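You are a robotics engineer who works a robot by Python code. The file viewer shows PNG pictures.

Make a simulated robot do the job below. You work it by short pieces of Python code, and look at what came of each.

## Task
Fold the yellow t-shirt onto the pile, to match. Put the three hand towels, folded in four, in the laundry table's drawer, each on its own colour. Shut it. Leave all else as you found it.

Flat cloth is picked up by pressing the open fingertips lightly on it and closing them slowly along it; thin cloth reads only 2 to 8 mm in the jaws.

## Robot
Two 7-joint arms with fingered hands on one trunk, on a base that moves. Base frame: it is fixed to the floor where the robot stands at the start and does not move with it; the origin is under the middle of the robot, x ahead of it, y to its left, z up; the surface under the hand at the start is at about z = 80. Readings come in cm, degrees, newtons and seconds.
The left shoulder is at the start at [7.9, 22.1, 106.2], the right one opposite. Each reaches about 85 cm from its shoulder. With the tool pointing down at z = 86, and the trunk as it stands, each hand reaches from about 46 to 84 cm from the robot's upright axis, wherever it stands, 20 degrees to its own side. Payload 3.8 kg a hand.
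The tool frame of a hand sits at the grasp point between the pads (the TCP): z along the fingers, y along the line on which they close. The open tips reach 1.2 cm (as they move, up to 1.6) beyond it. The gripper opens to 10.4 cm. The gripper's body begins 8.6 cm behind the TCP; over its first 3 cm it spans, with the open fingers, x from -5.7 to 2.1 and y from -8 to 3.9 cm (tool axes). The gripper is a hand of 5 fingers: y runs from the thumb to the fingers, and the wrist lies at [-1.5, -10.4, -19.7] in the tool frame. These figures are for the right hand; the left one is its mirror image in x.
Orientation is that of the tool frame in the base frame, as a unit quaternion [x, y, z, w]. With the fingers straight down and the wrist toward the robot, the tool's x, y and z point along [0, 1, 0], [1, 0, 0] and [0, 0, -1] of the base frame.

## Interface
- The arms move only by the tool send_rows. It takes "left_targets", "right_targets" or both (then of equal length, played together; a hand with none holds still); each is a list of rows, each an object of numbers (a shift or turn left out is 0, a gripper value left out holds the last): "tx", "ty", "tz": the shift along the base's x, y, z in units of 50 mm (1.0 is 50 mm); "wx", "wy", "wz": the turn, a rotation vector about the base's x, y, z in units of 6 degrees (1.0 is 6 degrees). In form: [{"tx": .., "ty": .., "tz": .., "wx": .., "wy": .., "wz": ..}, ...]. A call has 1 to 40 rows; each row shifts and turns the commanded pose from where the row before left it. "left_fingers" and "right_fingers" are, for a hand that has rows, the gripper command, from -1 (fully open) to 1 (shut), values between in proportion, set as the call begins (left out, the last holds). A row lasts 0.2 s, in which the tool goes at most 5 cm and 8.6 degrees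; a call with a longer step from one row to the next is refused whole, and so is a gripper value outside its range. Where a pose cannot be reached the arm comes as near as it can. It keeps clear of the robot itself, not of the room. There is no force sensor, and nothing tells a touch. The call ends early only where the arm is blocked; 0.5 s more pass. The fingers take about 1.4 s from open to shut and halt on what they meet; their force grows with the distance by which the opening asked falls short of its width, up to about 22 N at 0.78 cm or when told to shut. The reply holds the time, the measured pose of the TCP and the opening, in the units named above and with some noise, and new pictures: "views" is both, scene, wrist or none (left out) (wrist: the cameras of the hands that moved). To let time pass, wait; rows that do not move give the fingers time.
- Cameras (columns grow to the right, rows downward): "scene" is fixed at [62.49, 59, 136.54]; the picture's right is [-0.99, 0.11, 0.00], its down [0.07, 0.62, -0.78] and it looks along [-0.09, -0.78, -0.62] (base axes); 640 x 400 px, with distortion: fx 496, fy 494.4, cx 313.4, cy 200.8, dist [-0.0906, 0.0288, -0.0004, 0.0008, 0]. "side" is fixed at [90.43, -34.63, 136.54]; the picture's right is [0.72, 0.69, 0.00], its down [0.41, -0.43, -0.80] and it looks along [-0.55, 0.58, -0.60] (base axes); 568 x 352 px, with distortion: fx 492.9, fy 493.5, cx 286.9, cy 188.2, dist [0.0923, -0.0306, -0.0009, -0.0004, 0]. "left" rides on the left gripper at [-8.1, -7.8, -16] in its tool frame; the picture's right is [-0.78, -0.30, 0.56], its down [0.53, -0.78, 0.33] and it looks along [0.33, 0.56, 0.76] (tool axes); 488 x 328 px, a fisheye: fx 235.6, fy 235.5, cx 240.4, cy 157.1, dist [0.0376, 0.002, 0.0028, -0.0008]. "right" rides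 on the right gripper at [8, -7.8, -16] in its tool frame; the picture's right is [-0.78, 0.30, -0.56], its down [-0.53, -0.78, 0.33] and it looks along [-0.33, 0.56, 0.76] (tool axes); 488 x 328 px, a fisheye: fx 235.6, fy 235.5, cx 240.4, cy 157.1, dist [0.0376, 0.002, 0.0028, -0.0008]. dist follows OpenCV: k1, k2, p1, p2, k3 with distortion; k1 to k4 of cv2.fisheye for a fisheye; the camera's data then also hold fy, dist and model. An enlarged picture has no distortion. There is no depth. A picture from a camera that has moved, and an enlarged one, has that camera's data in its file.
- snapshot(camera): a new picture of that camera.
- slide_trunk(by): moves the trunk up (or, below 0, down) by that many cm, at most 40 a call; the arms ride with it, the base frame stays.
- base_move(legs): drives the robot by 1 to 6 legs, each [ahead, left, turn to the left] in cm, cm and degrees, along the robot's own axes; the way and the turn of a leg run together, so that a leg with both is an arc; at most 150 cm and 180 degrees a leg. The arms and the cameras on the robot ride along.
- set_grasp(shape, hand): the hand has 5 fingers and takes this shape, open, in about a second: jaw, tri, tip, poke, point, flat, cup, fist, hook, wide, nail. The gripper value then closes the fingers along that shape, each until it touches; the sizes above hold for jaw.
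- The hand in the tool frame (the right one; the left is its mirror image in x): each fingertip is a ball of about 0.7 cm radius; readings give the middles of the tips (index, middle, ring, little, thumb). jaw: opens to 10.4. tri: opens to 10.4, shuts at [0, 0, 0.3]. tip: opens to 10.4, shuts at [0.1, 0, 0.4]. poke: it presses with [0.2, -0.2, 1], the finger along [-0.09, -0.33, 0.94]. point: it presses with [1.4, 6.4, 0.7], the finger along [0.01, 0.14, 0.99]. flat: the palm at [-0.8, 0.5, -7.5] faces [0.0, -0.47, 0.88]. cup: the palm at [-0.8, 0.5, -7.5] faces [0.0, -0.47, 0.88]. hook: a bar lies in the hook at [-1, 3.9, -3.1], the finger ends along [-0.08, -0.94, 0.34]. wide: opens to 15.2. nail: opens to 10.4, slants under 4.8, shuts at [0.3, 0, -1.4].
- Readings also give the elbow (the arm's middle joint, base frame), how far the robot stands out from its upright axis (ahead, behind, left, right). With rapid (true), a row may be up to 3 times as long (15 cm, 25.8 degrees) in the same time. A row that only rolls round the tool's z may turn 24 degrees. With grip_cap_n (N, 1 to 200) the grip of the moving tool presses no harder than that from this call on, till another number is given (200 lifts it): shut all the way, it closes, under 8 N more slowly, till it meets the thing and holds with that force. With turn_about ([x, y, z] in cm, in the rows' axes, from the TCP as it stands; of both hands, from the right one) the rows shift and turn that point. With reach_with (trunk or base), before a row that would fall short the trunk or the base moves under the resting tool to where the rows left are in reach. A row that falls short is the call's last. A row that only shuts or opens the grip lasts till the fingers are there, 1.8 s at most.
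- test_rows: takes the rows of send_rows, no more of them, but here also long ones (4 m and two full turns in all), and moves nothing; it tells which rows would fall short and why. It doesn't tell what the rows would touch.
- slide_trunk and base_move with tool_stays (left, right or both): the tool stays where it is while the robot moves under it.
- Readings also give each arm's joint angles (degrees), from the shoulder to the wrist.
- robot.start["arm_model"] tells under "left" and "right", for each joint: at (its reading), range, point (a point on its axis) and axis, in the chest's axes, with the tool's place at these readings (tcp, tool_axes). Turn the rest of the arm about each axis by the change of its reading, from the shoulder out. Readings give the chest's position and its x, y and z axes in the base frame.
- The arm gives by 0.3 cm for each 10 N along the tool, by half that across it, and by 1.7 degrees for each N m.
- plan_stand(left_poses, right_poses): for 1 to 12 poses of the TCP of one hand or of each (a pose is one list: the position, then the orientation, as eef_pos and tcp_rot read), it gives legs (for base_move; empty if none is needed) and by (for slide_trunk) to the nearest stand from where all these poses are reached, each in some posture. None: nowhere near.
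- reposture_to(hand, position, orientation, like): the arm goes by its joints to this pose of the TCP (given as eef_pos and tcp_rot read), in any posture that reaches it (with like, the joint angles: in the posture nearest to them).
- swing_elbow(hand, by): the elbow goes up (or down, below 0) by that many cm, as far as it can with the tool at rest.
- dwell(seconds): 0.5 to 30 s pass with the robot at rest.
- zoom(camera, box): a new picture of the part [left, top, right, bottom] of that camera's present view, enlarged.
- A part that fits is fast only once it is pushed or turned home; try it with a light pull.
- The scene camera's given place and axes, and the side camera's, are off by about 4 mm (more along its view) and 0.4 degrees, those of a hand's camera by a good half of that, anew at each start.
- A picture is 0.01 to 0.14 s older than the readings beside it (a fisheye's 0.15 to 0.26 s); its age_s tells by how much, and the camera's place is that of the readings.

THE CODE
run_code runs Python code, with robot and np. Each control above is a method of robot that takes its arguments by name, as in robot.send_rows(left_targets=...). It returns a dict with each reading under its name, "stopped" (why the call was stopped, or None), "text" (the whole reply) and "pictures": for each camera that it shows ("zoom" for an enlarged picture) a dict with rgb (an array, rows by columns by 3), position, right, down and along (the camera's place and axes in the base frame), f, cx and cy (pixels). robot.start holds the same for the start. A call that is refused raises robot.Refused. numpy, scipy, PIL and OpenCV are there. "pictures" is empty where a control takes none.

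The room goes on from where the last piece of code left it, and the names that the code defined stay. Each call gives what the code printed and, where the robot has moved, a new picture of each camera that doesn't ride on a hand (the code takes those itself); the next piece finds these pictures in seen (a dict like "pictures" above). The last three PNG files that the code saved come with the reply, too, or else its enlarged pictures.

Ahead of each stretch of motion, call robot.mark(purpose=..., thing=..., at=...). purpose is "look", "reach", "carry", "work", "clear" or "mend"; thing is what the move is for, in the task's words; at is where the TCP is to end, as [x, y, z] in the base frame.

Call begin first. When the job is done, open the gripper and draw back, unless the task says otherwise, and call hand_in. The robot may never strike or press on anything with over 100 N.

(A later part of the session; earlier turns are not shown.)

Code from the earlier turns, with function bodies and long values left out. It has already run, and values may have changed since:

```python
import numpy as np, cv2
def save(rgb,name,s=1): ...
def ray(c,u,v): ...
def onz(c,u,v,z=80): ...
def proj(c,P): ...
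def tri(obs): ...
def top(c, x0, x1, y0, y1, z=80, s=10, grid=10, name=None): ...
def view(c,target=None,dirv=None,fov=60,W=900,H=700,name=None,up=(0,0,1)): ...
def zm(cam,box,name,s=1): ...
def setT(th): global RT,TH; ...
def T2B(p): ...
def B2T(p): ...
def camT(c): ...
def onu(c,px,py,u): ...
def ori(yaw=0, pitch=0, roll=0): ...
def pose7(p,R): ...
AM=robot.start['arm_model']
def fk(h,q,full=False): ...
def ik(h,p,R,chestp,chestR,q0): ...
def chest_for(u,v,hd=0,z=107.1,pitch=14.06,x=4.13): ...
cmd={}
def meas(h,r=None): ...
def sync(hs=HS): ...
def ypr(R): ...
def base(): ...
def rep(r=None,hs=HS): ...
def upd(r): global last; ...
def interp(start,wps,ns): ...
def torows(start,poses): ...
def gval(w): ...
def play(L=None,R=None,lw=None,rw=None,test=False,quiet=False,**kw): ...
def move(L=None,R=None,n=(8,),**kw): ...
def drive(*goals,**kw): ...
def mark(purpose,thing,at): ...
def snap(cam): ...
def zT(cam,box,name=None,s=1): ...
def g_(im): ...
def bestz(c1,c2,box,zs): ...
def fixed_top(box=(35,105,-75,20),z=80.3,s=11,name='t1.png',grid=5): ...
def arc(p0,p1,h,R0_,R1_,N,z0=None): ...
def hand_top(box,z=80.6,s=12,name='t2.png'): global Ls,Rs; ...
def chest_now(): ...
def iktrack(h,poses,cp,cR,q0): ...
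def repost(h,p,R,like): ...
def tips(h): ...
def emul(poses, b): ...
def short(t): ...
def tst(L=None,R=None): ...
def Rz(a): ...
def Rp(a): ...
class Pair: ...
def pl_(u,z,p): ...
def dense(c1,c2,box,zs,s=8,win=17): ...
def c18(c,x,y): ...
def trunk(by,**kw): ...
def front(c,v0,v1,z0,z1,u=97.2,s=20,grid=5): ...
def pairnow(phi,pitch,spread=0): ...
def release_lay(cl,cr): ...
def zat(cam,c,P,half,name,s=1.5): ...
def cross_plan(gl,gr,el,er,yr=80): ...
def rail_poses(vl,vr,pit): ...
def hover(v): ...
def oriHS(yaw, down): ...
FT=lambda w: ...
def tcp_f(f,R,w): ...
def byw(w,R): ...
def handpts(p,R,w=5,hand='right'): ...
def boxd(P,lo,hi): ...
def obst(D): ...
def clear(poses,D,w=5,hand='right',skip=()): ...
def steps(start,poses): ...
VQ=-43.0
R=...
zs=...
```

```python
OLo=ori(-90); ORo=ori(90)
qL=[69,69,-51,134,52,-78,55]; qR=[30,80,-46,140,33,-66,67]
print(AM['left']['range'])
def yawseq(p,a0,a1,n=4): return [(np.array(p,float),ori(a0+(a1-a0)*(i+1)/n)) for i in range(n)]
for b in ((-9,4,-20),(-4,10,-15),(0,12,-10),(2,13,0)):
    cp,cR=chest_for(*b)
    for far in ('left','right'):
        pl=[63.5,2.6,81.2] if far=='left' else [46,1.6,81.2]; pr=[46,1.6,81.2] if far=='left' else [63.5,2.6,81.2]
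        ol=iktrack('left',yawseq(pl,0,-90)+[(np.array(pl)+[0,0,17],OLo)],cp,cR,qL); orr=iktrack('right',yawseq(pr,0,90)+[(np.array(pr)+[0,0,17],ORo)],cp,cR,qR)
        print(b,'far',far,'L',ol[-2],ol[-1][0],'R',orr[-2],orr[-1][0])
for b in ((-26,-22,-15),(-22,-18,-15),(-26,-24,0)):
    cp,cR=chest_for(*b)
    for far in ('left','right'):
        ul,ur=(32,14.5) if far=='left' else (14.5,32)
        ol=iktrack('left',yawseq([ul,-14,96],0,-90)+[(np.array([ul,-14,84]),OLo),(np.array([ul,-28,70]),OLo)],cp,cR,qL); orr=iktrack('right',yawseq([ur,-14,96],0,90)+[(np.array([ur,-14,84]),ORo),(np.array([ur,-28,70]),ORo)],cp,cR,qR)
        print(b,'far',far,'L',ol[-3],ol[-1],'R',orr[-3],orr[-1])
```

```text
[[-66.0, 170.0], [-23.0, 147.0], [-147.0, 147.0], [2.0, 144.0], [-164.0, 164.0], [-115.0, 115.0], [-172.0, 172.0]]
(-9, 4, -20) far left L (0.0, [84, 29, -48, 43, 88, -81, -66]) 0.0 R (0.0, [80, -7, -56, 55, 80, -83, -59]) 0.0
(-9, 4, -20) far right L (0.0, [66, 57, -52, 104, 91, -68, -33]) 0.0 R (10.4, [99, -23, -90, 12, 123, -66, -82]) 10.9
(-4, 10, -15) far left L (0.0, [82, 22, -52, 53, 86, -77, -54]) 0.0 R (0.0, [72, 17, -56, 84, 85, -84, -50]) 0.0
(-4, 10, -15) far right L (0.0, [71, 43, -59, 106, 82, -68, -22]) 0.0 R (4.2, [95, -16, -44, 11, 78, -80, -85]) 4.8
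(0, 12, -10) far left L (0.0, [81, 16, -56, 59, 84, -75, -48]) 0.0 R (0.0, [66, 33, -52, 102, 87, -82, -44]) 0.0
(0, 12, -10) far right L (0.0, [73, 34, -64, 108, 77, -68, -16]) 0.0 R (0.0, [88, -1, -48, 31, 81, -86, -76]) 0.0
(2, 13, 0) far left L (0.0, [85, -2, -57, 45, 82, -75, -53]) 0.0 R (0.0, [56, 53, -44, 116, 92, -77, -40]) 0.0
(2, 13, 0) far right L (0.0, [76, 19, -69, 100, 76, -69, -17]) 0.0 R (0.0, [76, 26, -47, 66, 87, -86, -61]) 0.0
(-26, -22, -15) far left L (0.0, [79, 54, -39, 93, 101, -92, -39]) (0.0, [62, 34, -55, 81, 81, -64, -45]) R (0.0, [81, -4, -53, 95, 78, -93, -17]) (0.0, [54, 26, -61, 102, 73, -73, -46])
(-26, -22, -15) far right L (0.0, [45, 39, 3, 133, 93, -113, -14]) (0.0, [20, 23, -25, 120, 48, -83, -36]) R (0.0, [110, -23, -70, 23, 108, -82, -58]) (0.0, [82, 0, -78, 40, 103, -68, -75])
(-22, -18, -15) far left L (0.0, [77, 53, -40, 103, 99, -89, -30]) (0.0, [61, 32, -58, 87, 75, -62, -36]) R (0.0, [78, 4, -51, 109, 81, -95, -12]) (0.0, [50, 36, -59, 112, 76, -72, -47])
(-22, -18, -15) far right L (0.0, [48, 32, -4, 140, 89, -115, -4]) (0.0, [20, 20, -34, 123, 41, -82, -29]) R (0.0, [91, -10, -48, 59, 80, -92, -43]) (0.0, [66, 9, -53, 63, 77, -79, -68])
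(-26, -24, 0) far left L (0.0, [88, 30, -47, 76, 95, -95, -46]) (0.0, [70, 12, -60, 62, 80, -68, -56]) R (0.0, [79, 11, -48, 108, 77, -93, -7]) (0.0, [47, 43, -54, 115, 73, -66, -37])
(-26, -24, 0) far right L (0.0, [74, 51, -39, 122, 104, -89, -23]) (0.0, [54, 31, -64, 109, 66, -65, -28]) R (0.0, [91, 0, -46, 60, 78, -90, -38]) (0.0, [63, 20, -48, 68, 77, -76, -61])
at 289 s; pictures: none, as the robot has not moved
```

```python
R=interp(cmd['right'],[(np.array([15.7,VQ,70.1]),ori(0,-8))],(2,))
R2=interp(R[-1],[(np.array([16.7,VQ,70.2]),ori(0,-10)),(np.array([17.6,VQ,73.5]),ori(3,-12)),(np.array([22,-41,83]),ori(22,-12))],(2,2,4))
print(clear(R,31.6,w=0),clear(R2[1:],31.6,w=2.6),steps(cmd['right'],R+R2))
if tst(None,R+R2):
    play(None,R,rw=0,grip_cap_n=12)
    mark('clear','pink hand towel',R2[-1][0])
    play(None,R2,rw=2.6)
    a=snap('scene'); Rs=snap('right'); Ls=snap('left')
    zs=zT('scene',[280,70,500,240],'t1.png',1.5)
    save(np.hstack([top(Rs,5,45,-60,-28,z=69,s=16,grid=5),top(a,5,45,-60,-28,z=69,s=16,grid=5)]),'t2.png')
```

```text
{'front': (np.float64(0.4), 1), 'knob': (np.float64(3.9), 1), 'lwall': (np.float64(23.9), 1), 'rwall': (np.float64(27.4), 0), 'div1': (np.float64(8.2), 1), 'div2': (np.float64(6.0), 0), 'table': (np.float64(19.7), 0)} {'front': (np.float64(1.4), 0), 'knob': (np.float64(4.5), 0), 'lwall': (np.float64(24.0), 0), 'rwall': (np.float64(27.4), 0), 'div1': (np.float64(8.2), 0), 'div2': (np.float64(6.0), 0), 'table': (np.float64(13.0), 6)} (np.float64(3.3), np.float64(4.8))
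every row is in reach
right [ 15.55 -43.14  70.58] [-0.1 -7.7 -0.2] err [-0.15 -0.14  0.48] w 0.0 q [29, 79, -47, 139, 31, -65, 67]
t 289.4 base [-23.2 -20.    0.2] chest [-18.9 -20.  107.3] pitch 14.0
right [ 21.81 -41.1   82.98] [ 22.2 -11.7   0.1] err [-0.19 -0.1  -0.02] w 2.79 q [54, 68, -39, 130, 66, -80, 30]
t 292.0 base [-23.2 -20.    0.2] chest [-18.9 -19.9 107.1] pitch 14.1
at 292 s; pictures: scene, side, t1.png, t2.png
```

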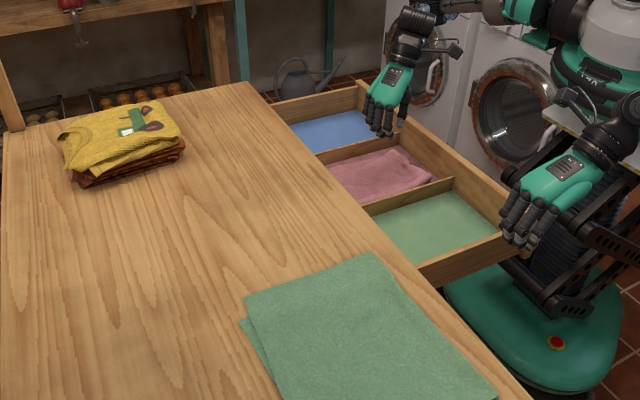

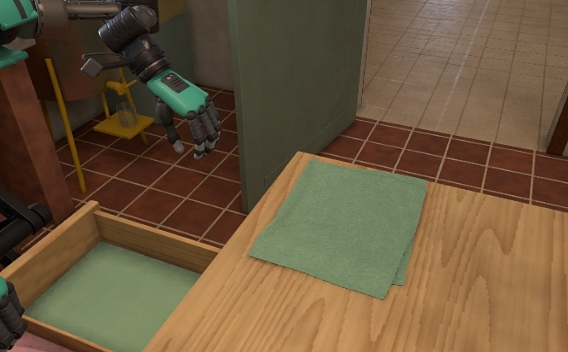

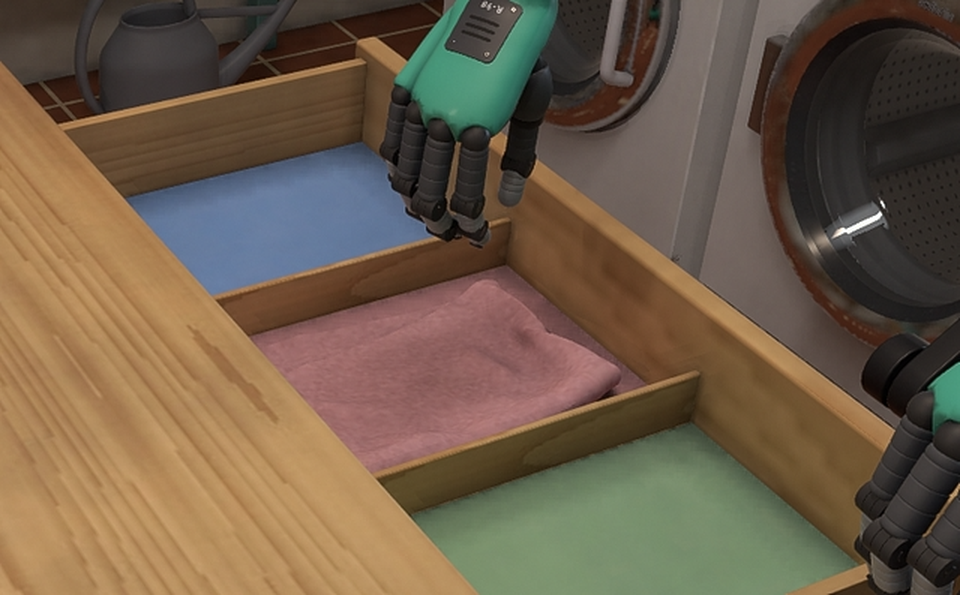

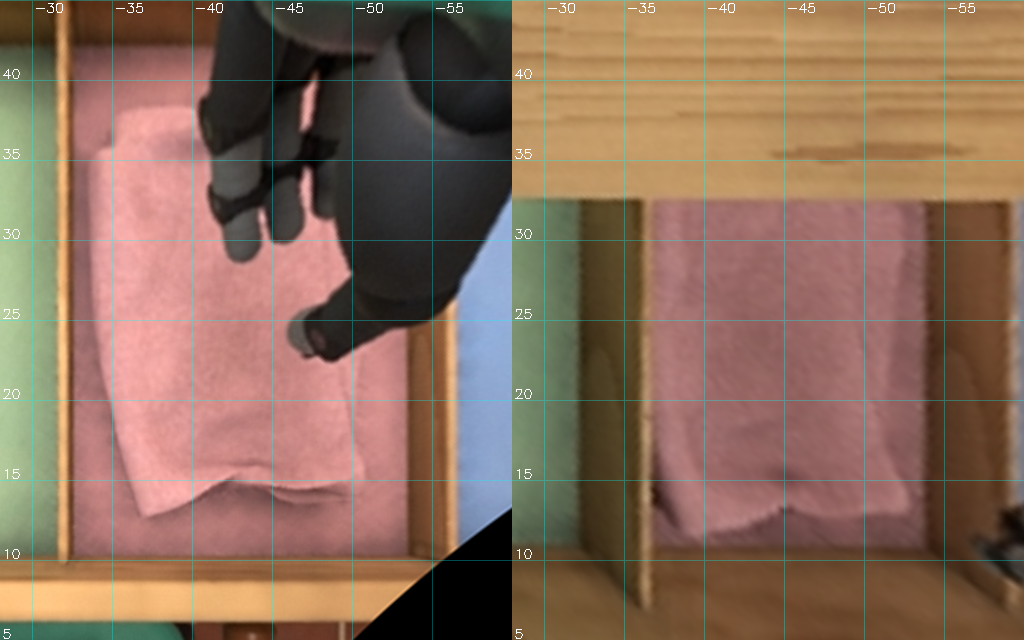

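```python
BG=(-8.5,7,-20)
GLf=np.array([63.3,2.7,81.1]); GRn=np.array([46.0,1.6,81.1])
hl=emul([(GLf+[0,0,8],OLo)],BG)[0]; hr=emul([(GRn+[0,0,8],ORo)],BG)[0]
print(hl[0],hr[0])
L=interp(cmd['left'],[(hl[0]+[-4,1,1],ori(-50)),hl],(8,5))
R=interp(cmd['right'],[(np.array([28,-25,89.]),ori(70,-5)),hr],(7,6))
print(steps(cmd['left'],L),steps(cmd['right'],R),clear(R,31.6),clear(L,31.6,hand='left'))
L2=emul([(GLf+[0,0,4],OLo),(GLf,OLo)],BG); R2=emul([(GRn+[0,0,4],ORo),(GRn,ORo)],BG)
tst(L+L2,R+R2)
```

```text
[45.70789631  0.80506944 89.1       ] [29.85179504 -6.20093173 89.1       ]
(np.float64(2.4), np.float64(5.6)) (np.float64(3.9), np.float64(6.9)) {'front': (np.float64(11.0), 0), 'knob': (np.float64(15.5), 0), 'lwall': (np.float64(11.8), 9), 'rwall': (np.float64(34.4), 0), 'div1': (np.float64(10.5), 0), 'div2': (np.float64(16.5), 0), 'table': (np.float64(11.0), 3)} {'front': (np.float64(19.4), 0), 'knob': (np.float64(45.9), 0), 'lwall': (np.float64(14.3), 12), 'rwall': (np.float64(72.5), 0), 'div1': (np.float64(33.4), 12), 'div2': (np.float64(53.4), 12), 'table': (np.float64(8.0), 12)}
every row is in reach
at 292 s; pictures: scene, side
```

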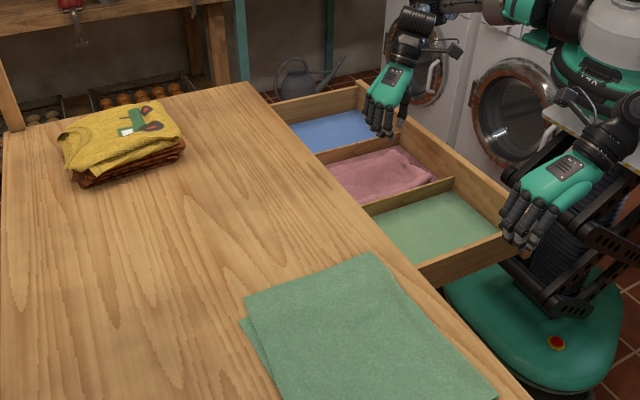

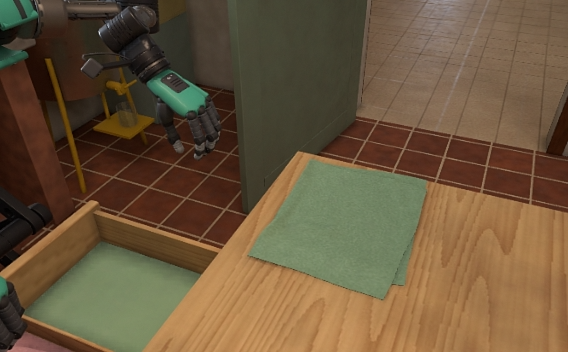

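```python
mark('reach','green hand towel',GRn)
play(L,R,lw=5,rw=5)
drive(BG)
hand_top((38,74,-20,24),z=80.4,s=14)
```

```text
left [45.8   0.71 89.04] [-70.1  -0.   -0.1] err [ 0.1  -0.1  -0.06] w 4.72 q [91, 28, -50, 46, 90, -85, -58]
right [29.61 -6.15 89.07] [1.102e+02 1.000e-01 1.000e-01] err [-0.24  0.05 -0.03] w 5.0 q [88, -2, -57, 61, 89, -88, -53]
t 295.2 base [-23.2 -20.    0.2] chest [-18.9 -20.  107.1] pitch 14.1
left [63.51  2.11 89.09] [-90.4  -0.   -0.2] err [0. 0. 0.] w 4.72 q [91, 28, -50, 46, 89, -85, -58]
right [45.69  1.21 89.13] [89.8  0.2  0.2] err [0. 0. 0.] w 5.0 q [88, -2, -57, 61, 89, -88, -53]
t 297.8 base [ -8.4   6.4 -20.4] chest [ -4.5   5.3 107.2] pitch 14.0
at 298 s; pictures: scene, side, t2.png
```

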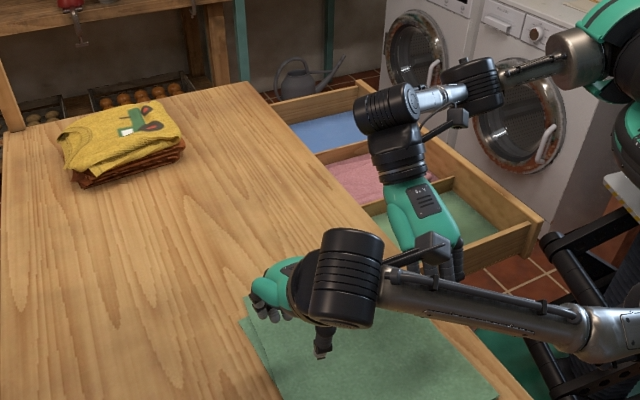

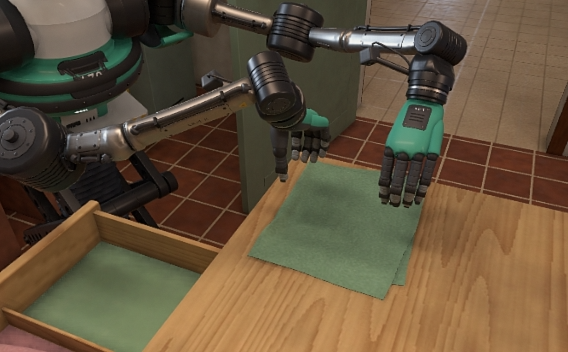

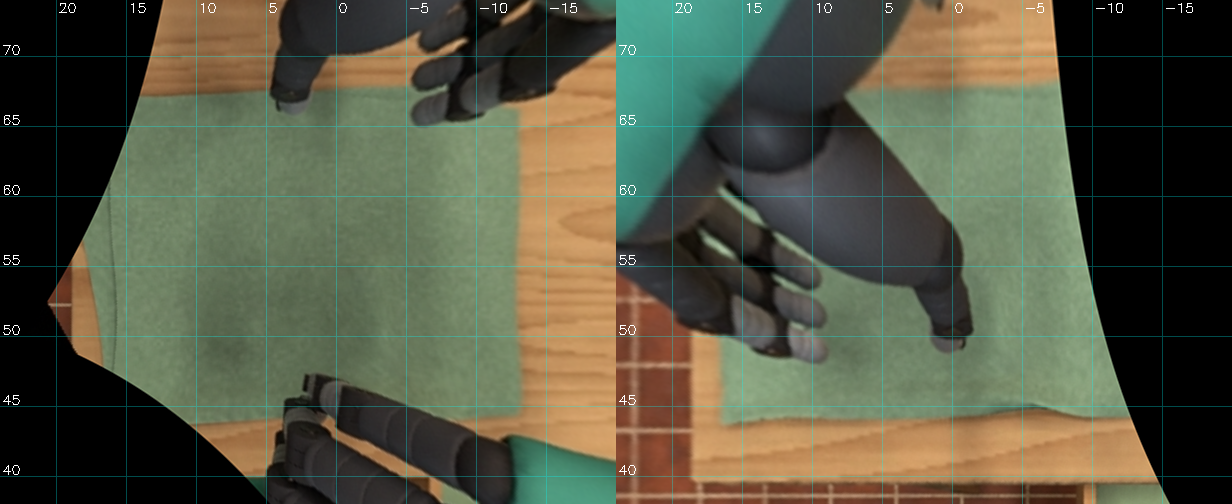

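```python
OLp=ori(-90,1.2); ORp=ori(90,1.2)
GLf=np.array([63.3,2.8,81.15]); GRn=np.array([46.3,1.7,81.15])
L=interp(cmd['left'],[(GLf+[0,0,1.5],OLp),(GLf,OLp)],(3,2)); R=interp(cmd['right'],[(GRn+[0,0,1.5],ORp),(GRn,ORp)],(3,2))
if tst(L,R):
    play(L,R,lw=5,rw=5)
    print(tips('left')[[0,1,4]],tips('right')[[0,1,4]])
    play([(GLf,OLp)]*6,[(GRn,ORp)]*6,lw=0,rw=0,grip_cap_n=7)
    print(tips('left')[[0,1,4]],tips('right')[[0,1,4]])
    Ls=snap('left'); Rs=snap('right')
    save(np.hstack([Ls['rgb'],Rs['rgb']]),'t2.png',1.5)
    zd=zT('side',[230,130,450,310],'t1.png',1.5)
```

```text
every row is in reach
left [63.14  2.7  81.34] [-90.    1.3   0.1] err [-0.16 -0.1   0.19] w 4.86 q [82, 30, -49, 48, 89, -78, -62]
right [46.44  1.76 81.41] [89.8  1.  -0.3] err [0.14 0.06 0.26] w 5.02 q [83, -1, -63, 58, 90, -80, -60]
t 299.4 base [ -8.4   6.4 -20.4] chest [ -4.5   5.3 107.3] pitch 13.9
[[62.55 -0.57 81.03]
 [64.25 -0.53 81.03]
 [63.14  5.98 80.95]] [[45.82  5.03 81.07]
 [47.54  4.91 81.1 ]
 [46.46 -1.59 81.05]]
left [63.12  2.75 81.37] [-90.    1.4   0.1] err [-0.18 -0.05  0.22] w 0.0 q [82, 30, -49, 48, 90, -78, -62]
right [46.61  1.69 81.4 ] [89.8  1.  -0.4] err [ 0.31 -0.01  0.25] w 0.01 q [83, -1, -63, 58, 90, -80, -60]
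t 301.5 base [ -8.4   6.4 -20.4] chest [ -4.6   5.3 107.3] pitch 13.9
[[62.5   2.68 80.93]
 [64.17  2.4  80.86]
 [63.08  3.92 80.84]] [[45.99  1.81 80.97]
 [47.77  2.23 80.89]
 [46.58  0.16 80.99]]
at 302 s; pictures: scene, side, t2.png, t1.png
```

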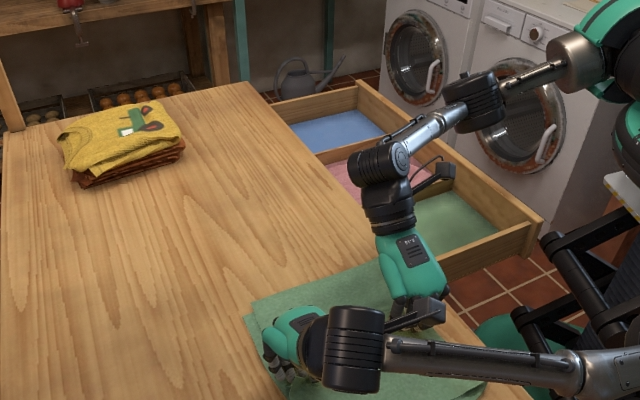

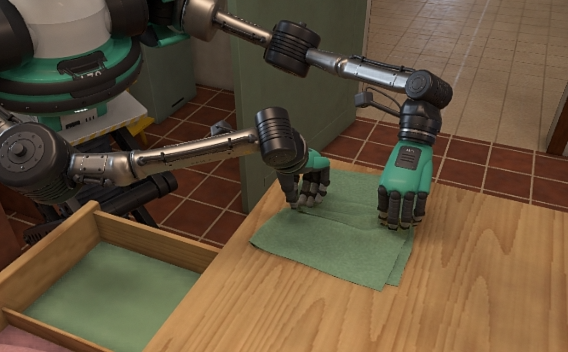

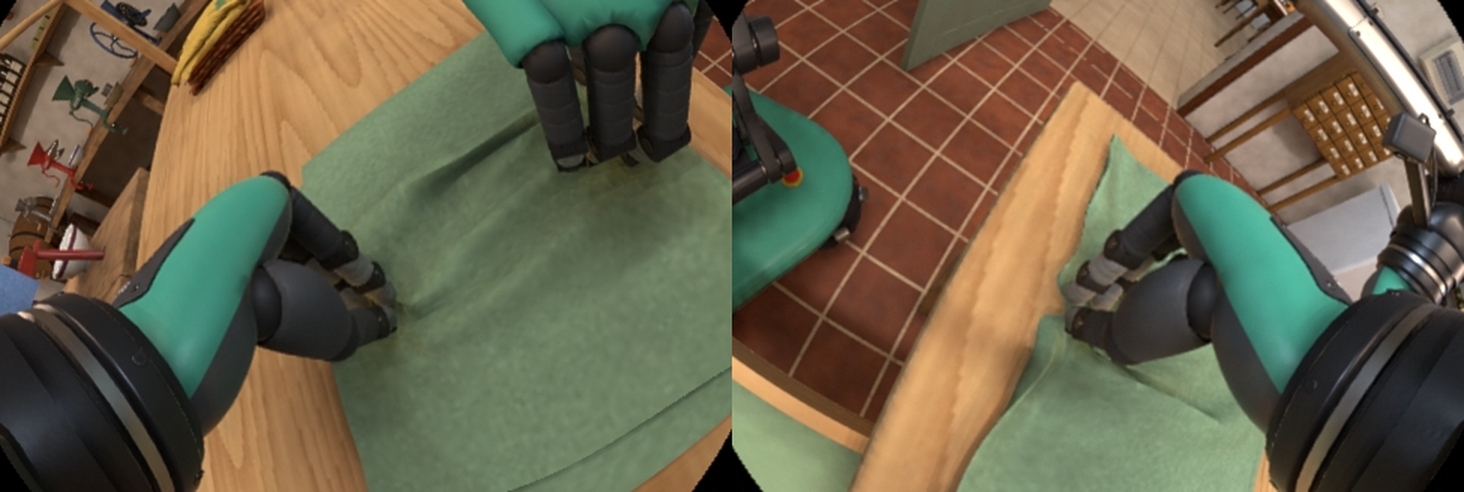

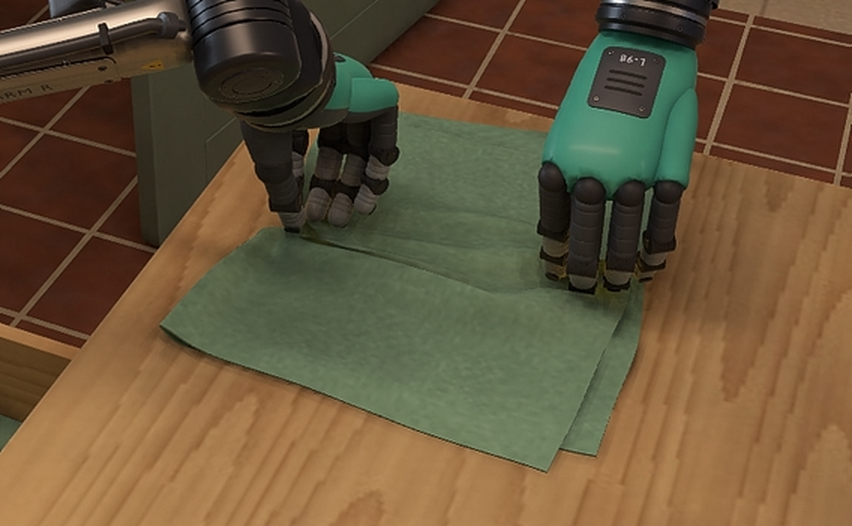

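```python
L=[(GLf,OLp)]*2+interp((GLf,OLp),[(GLf+[0.3,-0.5,5],OLp)],(5,)); R=[(GRn,ORp)]*2+interp((GRn,ORp),[(GRn+[-0.3,-0.5,5],ORp)],(5,))
mark('work','green hand towel',(46,0,97))
play(L,R,lw=0,rw=0,grip_cap_n=12)
Ls=snap('left'); Rs=snap('right')
save(np.hstack([Ls['rgb'],Rs['rgb']]),'t2.png',1.5)
zd=zT('side',[230,130,450,310],'t1.png',1.5)
```

```text
left [63.64  2.37 86.23] [-90.    1.4   0.1] err [0.04 0.07 0.08] w 0.0 q [87, 29, -48, 47, 89, -82, -59]
right [46.15  1.12 86.21] [89.8  1.2 -0.2] err [ 0.15 -0.08  0.06] w 0.0 q [86, 0, -60, 61, 91, -84, -56]
t 304.3 base [ -8.4   6.4 -20.4] chest [ -4.4   5.2 107.2] pitch 14.0
at 305 s; pictures: scene, side, t2.png, t1.png
```

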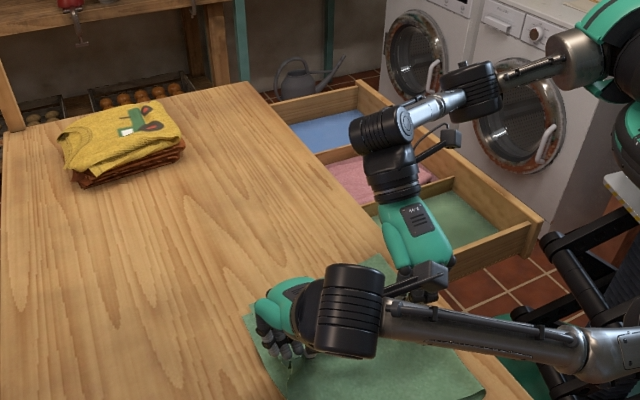

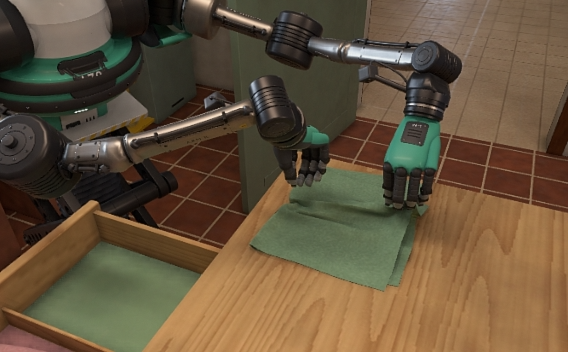

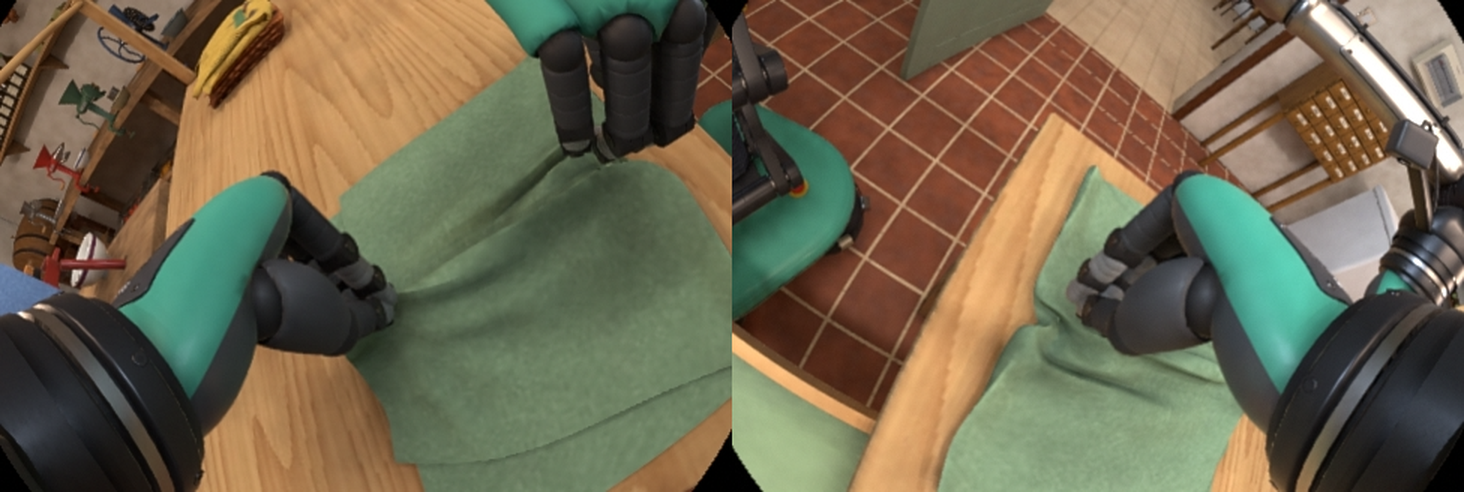

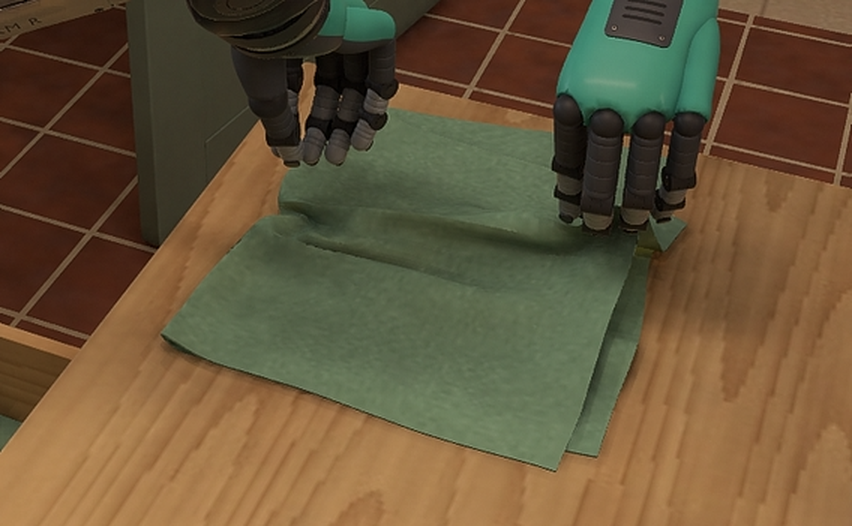

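```python
b=snap('side')
save(np.hstack([top(b,38,74,-18,24,z=80.4,s=14,grid=5),top(Ls,38,74,-18,24,z=80.4,s=14,grid=5)]),'t3.png')
zat('left',Ls,[60,12,80.4],110,'t2.png',1.8)
zT('side',[380,170,440,260],'t1.png',1.5)
print(onz(b,247,213,0),onz(b,358,120,0))
```

```text
[-8.54287778 80.26300442  0.        ] [ 11.19617404 178.32995493   0.        ]
at 310 s; pictures: t3.png, t2.png, t1.png
```

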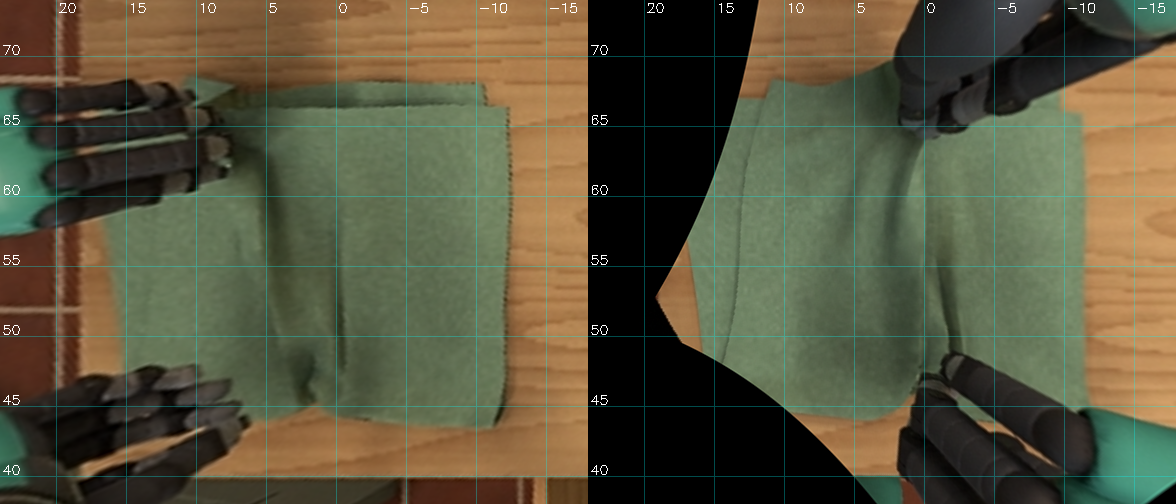

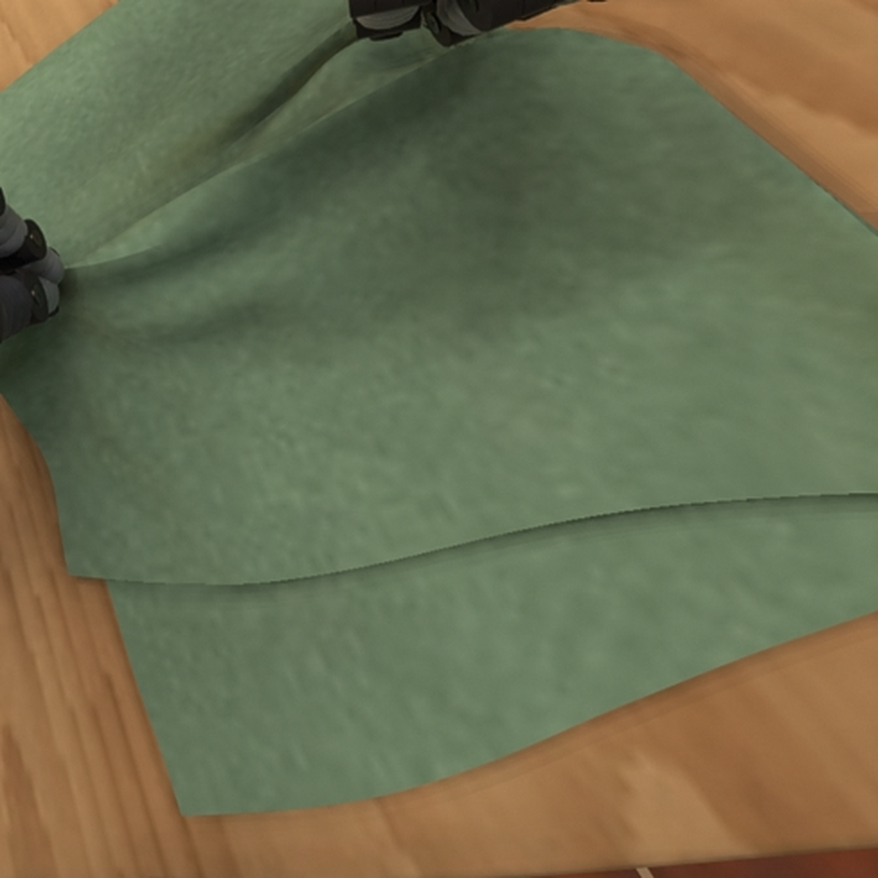

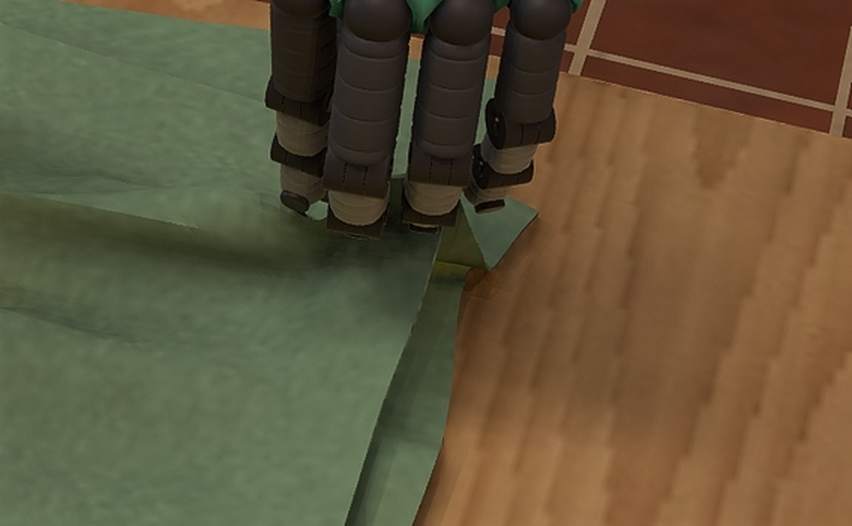

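```python
mark('mend','green hand towel',(63.4,9.6,81.45))
p1=np.array([63.4,5.0,81.45])
L=interp(cmd['left'],[(np.array([63.5,4.6,83.5]),ori(-90,0)),(p1,ori(-90,0))],(3,2))
L2=[(p1+[0,4.6*k,0],ori(-90,1.2)) for k in (0.2,0.4,0.6,0.78,0.92,1,1)]
if tst(L+L2):
    play(L,None,lw=0)
    play(L2,None,lw=9.5)
    print(tips('left'))
    b=snap('side'); Ls=snap('left')
    save(np.hstack([top(b,38,74,-18,24,z=80.4,s=14,grid=5),top(Ls,38,74,-18,24,z=80.4,s=14,grid=5)]),'t3.png')
    save(Ls['rgb'],'t2.png',2)
```

```text
every row is in reach
left [63.35  4.86 81.55] [-90.    0.2   0.2] err [-0.05 -0.14  0.1 ] w 0.0 q [81, 32, -48, 50, 88, -80, -62]
t 311.9 base [ -8.4   6.4 -20.4] chest [ -4.5   5.2 107.2] pitch 14.0
left [63.37  9.52 81.4 ] [-90.    1.5   0.3] err [-0.03 -0.08 -0.05] w 9.39 q [79, 38, -47, 52, 93, -81, -65]
t 313.5 base [ -8.4   6.4 -20.4] chest [ -4.5   5.2 107.2] pitch 14.0
[[62.78  4.03 81.05]
 [64.5   4.04 81.13]
 [66.19  4.02 81.56]
 [67.57  4.34 83.19]
 [63.35 15.07 81.02]]
at 314 s; pictures: scene, side, t3.png, t2.png
```

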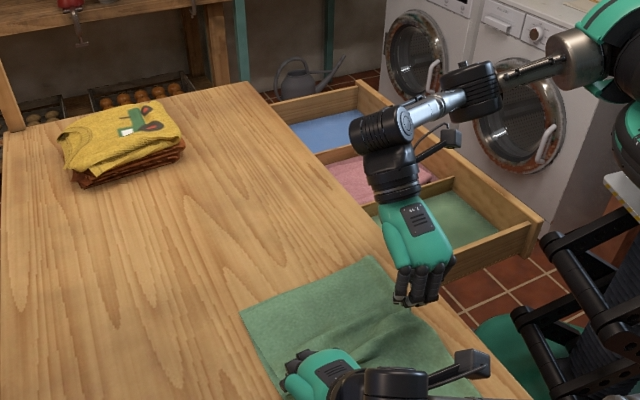

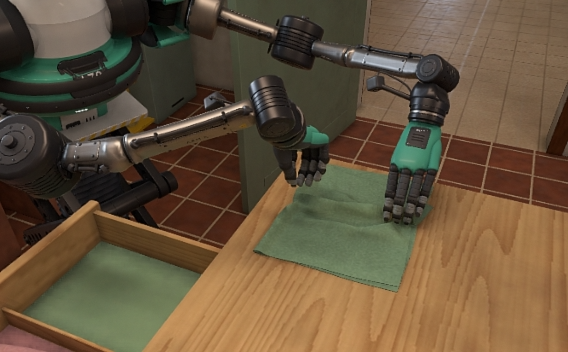

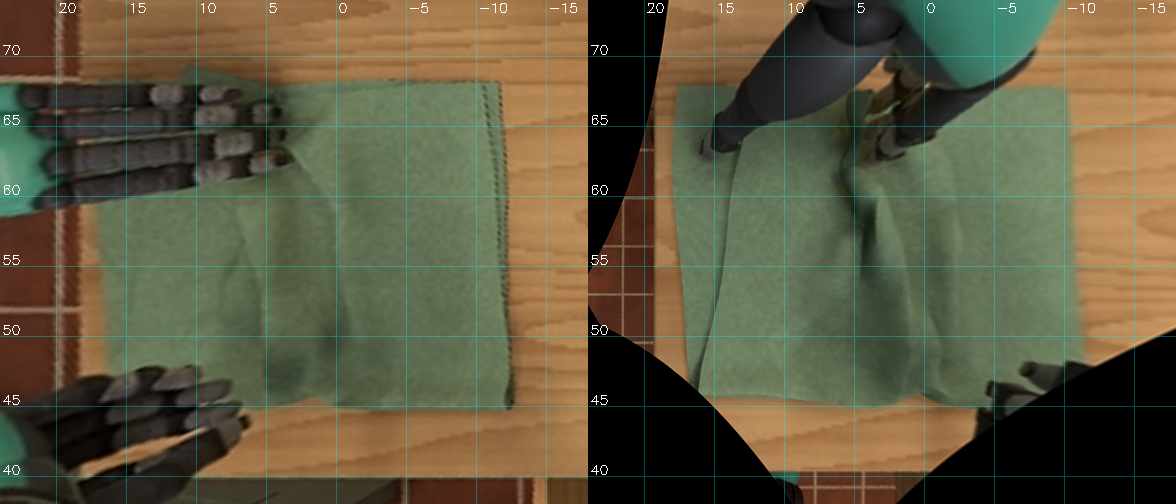

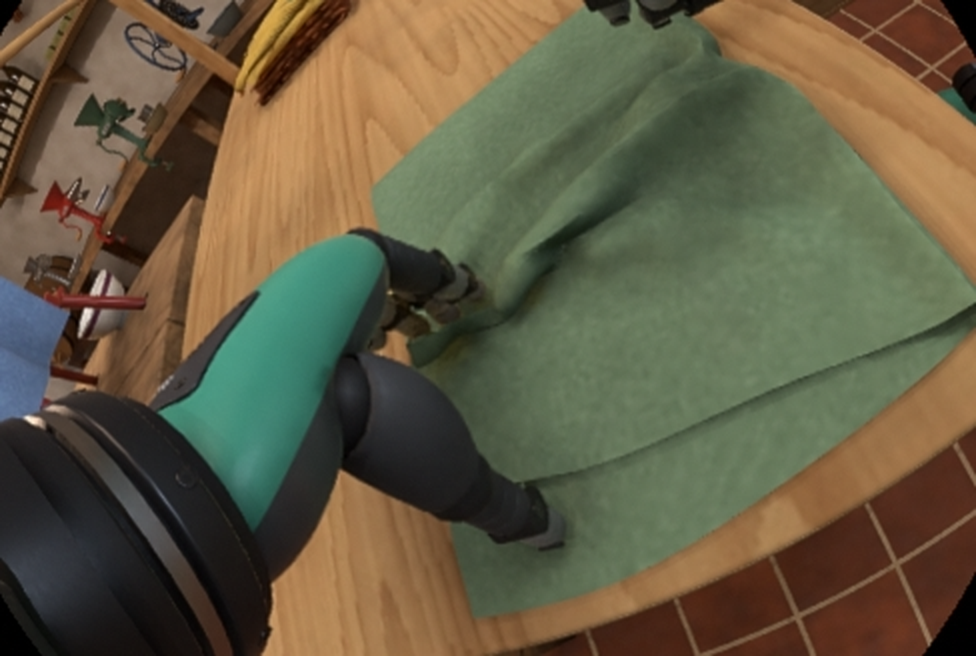

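```python
p2=np.array([63.4,4.2,81.1])
L=interp(cmd['left'],[(np.array([63.4,8.6,83.6]),ori(-90,1.5)),(np.array([63.4,4.6,83.4]),ori(-90,2)),(p2,ori(-90,2.2))],(2,3,3))
L2=[(p2+[0,2.8*k,-0.05*k],ori(-90,2.2-0.8*k)) for k in (0.3,0.6,0.85,1,1)]
if tst(L+L2):
    play(L,None,lw=5)
    print(tips('left'))
    play(L2,None,lw=10.4)
    print(tips('left'))
    b=snap('side'); Ls=snap('left')
    save(np.hstack([top(b,38,74,-18,24,z=80.4,s=14,grid=5),top(Ls,38,74,-18,24,z=80.4,s=14,grid=5)]),'t3.png')
    save(Ls['rgb'],'t2.png',2)
```

```text
every row is in reach
left [63.28  4.14 81.41] [-90.    2.3   0.3] err [-0.12 -0.06  0.31] w 4.97 q [81, 31, -47, 49, 90, -79, -63]
t 315.6 base [ -8.4   6.4 -20.4] chest [ -4.7   5.2 107.3] pitch 13.9
[[62.67  0.88 81.11]
 [64.41  0.82 81.15]
 [66.04  0.81 81.46]
 [67.47  0.81 82.78]
 [63.36  7.37 80.99]]
left [63.33  6.98 81.24] [-90.    1.2   0.3] err [-0.07 -0.02  0.19] w 10.2 q [80, 35, -46, 51, 90, -80, -64]
t 317.1 base [ -8.4   6.4 -20.4] chest [ -4.6   5.2 107.3] pitch 14.0
[[62.72  1.25 81.1 ]
 [64.47  0.83 80.97]
 [66.19  1.03 81.38]
 [67.57  1.64 83.19]
 [63.31 13.08 81.  ]]
at 317 s; pictures: scene, side, t3.png, t2.png
```

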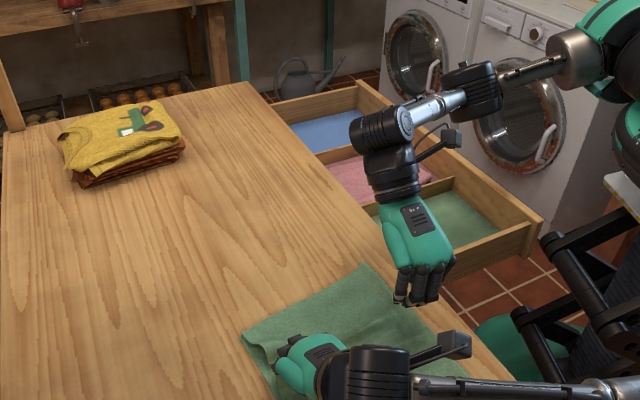

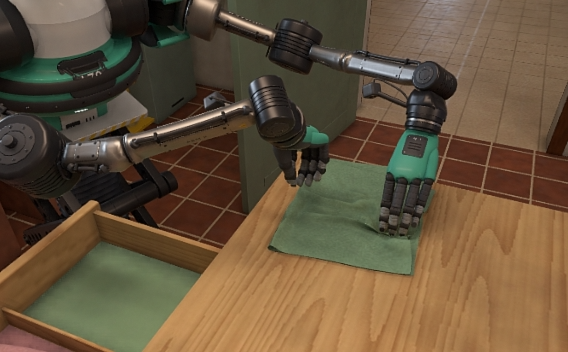

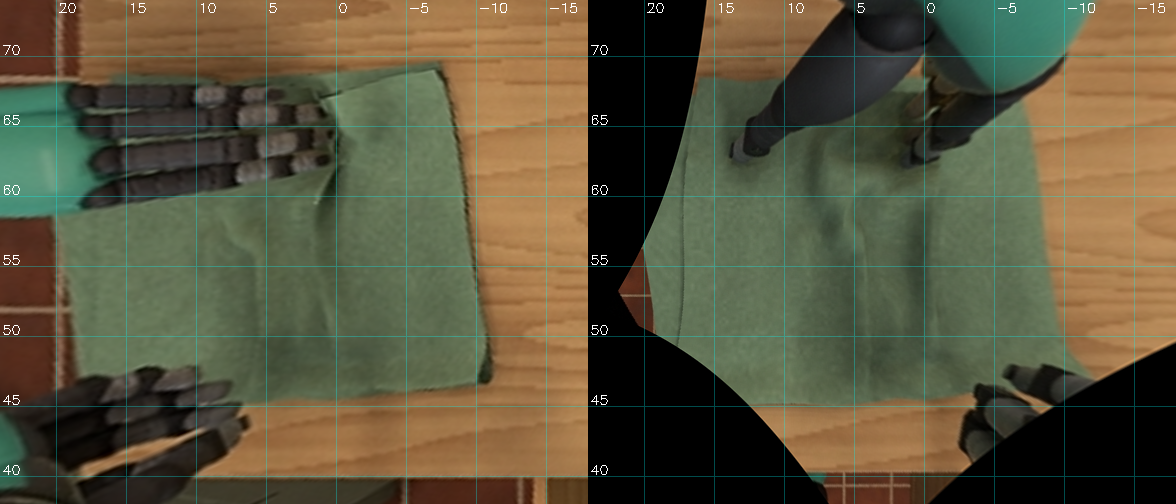

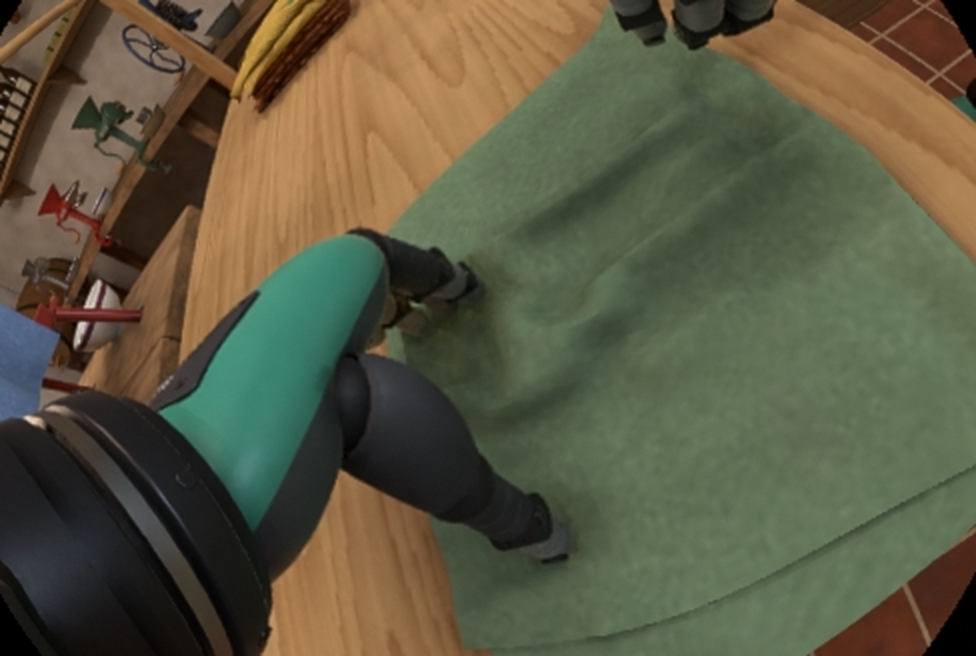

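```python
zd=zT('side',[340,190,430,280],'t1.png',1.6)
zat('left',Ls,[63,7,80.4],80,'t2.png',1.8)
a=snap('scene'); zT('scene',[230,290,400,400],'t3.png',1.4)
```

```text
at 321 s; pictures: t1.png, t2.png, t3.png
```

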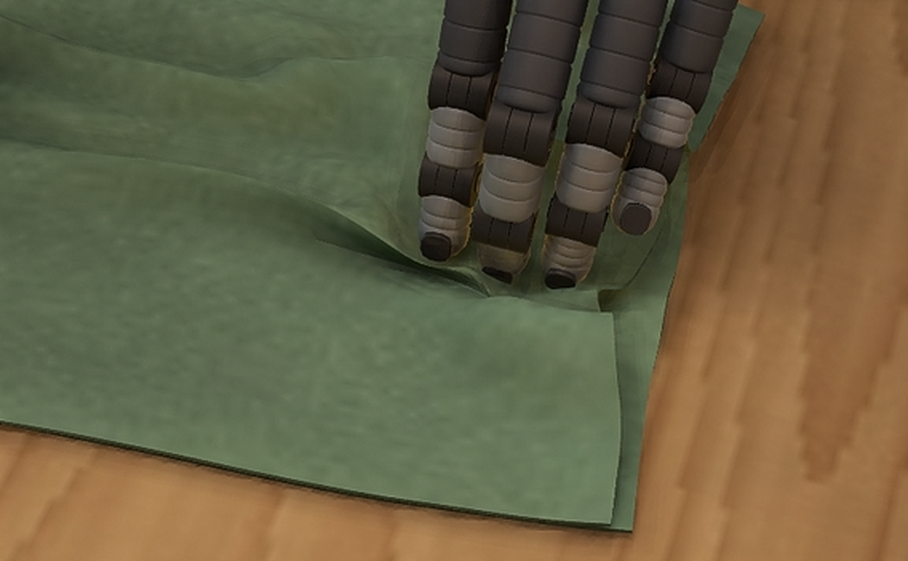

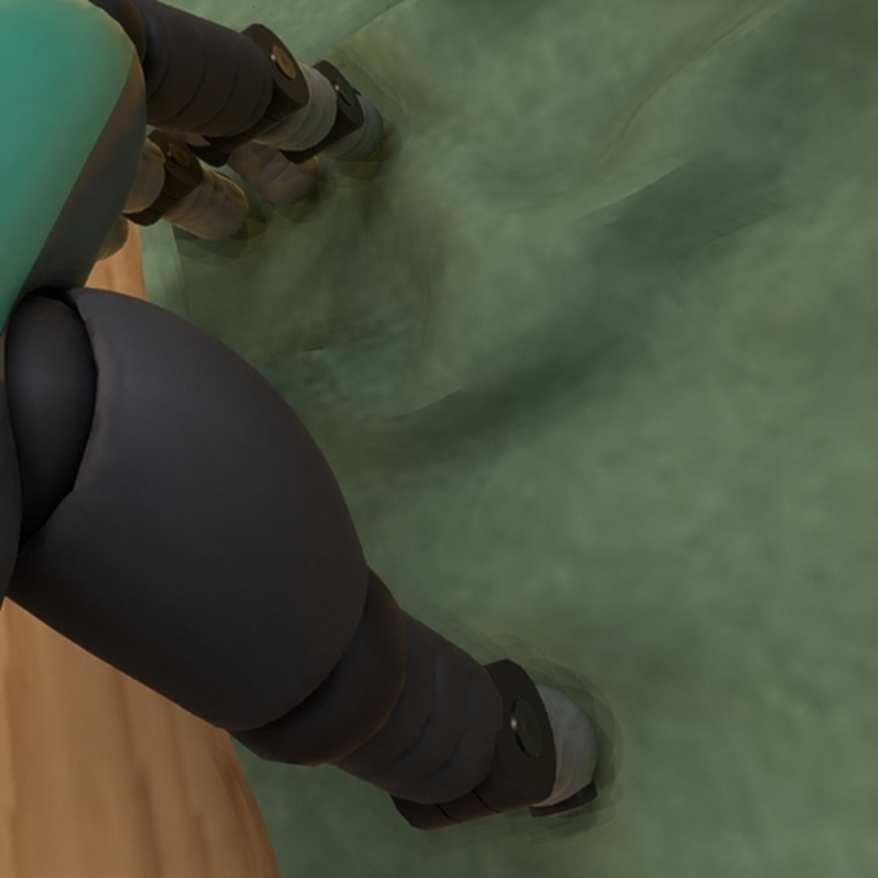

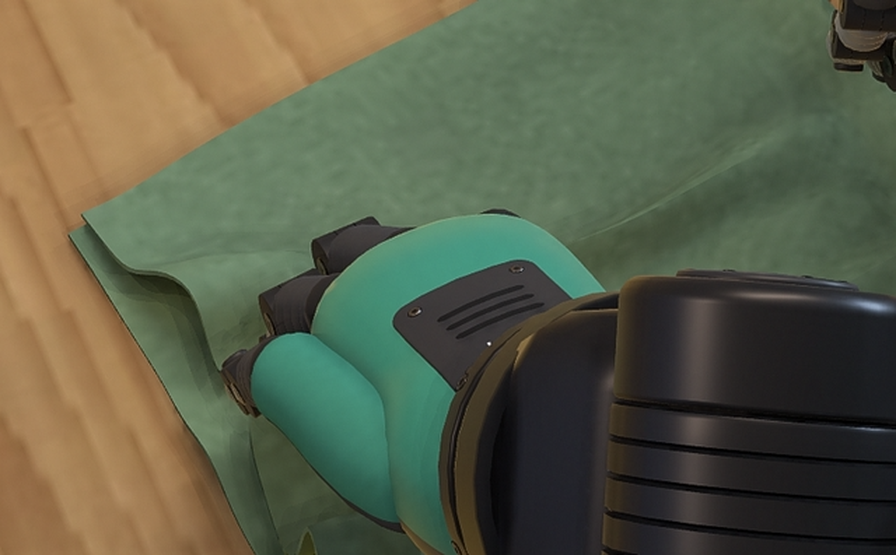

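```python
def tcp_fL(f,R,w): return np.array(f,float)-R@np.array([0.25,0.7+w/2,0.4])
Os=ori(-90,-8)
fs=[(63.6,1.0,83.4),(63.6,-4.0,83.3),(63.6,-5.3,81.35),(63.6,3,81.3),(63.6,13.0,81.3)]
L=interp(cmd['left'],[(tcp_fL(f,Os,8 if i==0 else 5),Os) for i,f in enumerate(fs)],(2,3,2,5,6))
print(steps(cmd['left'],L))
mark('mend','green hand towel',L[-1][0])
if tst(L):
    play(L,None,lw=5)
    print(tips('left'))
    b=snap('side'); Ls=snap('left')
    save(np.hstack([top(b,38,74,-18,26,z=80.4,s=14,grid=5),top(Ls,38,74,-18,26,z=80.4,s=14,grid=5)]),'t3.png')
    save(Ls['rgb'],'t2.png',2)
```

```text
(np.float64(2.7), np.float64(4.7))
every row is in reach
left [63.31 16.09 82.14] [-90.3  -7.7   0.1] err [-0.04 -0.03 -0.  ] w 5.05 q [82, 43, -50, 54, 89, -87, -66]
t 325.4 base [ -8.4   6.4 -20.4] chest [ -4.5   5.3 107.1] pitch 14.0
[[62.64 12.97 81.39]
 [64.42 12.94 81.35]
 [66.03 12.88 81.65]
 [67.51 12.53 82.89]
 [63.28 19.38 82.33]]
at 325 s; pictures: scene, side, t3.png, t2.png
```

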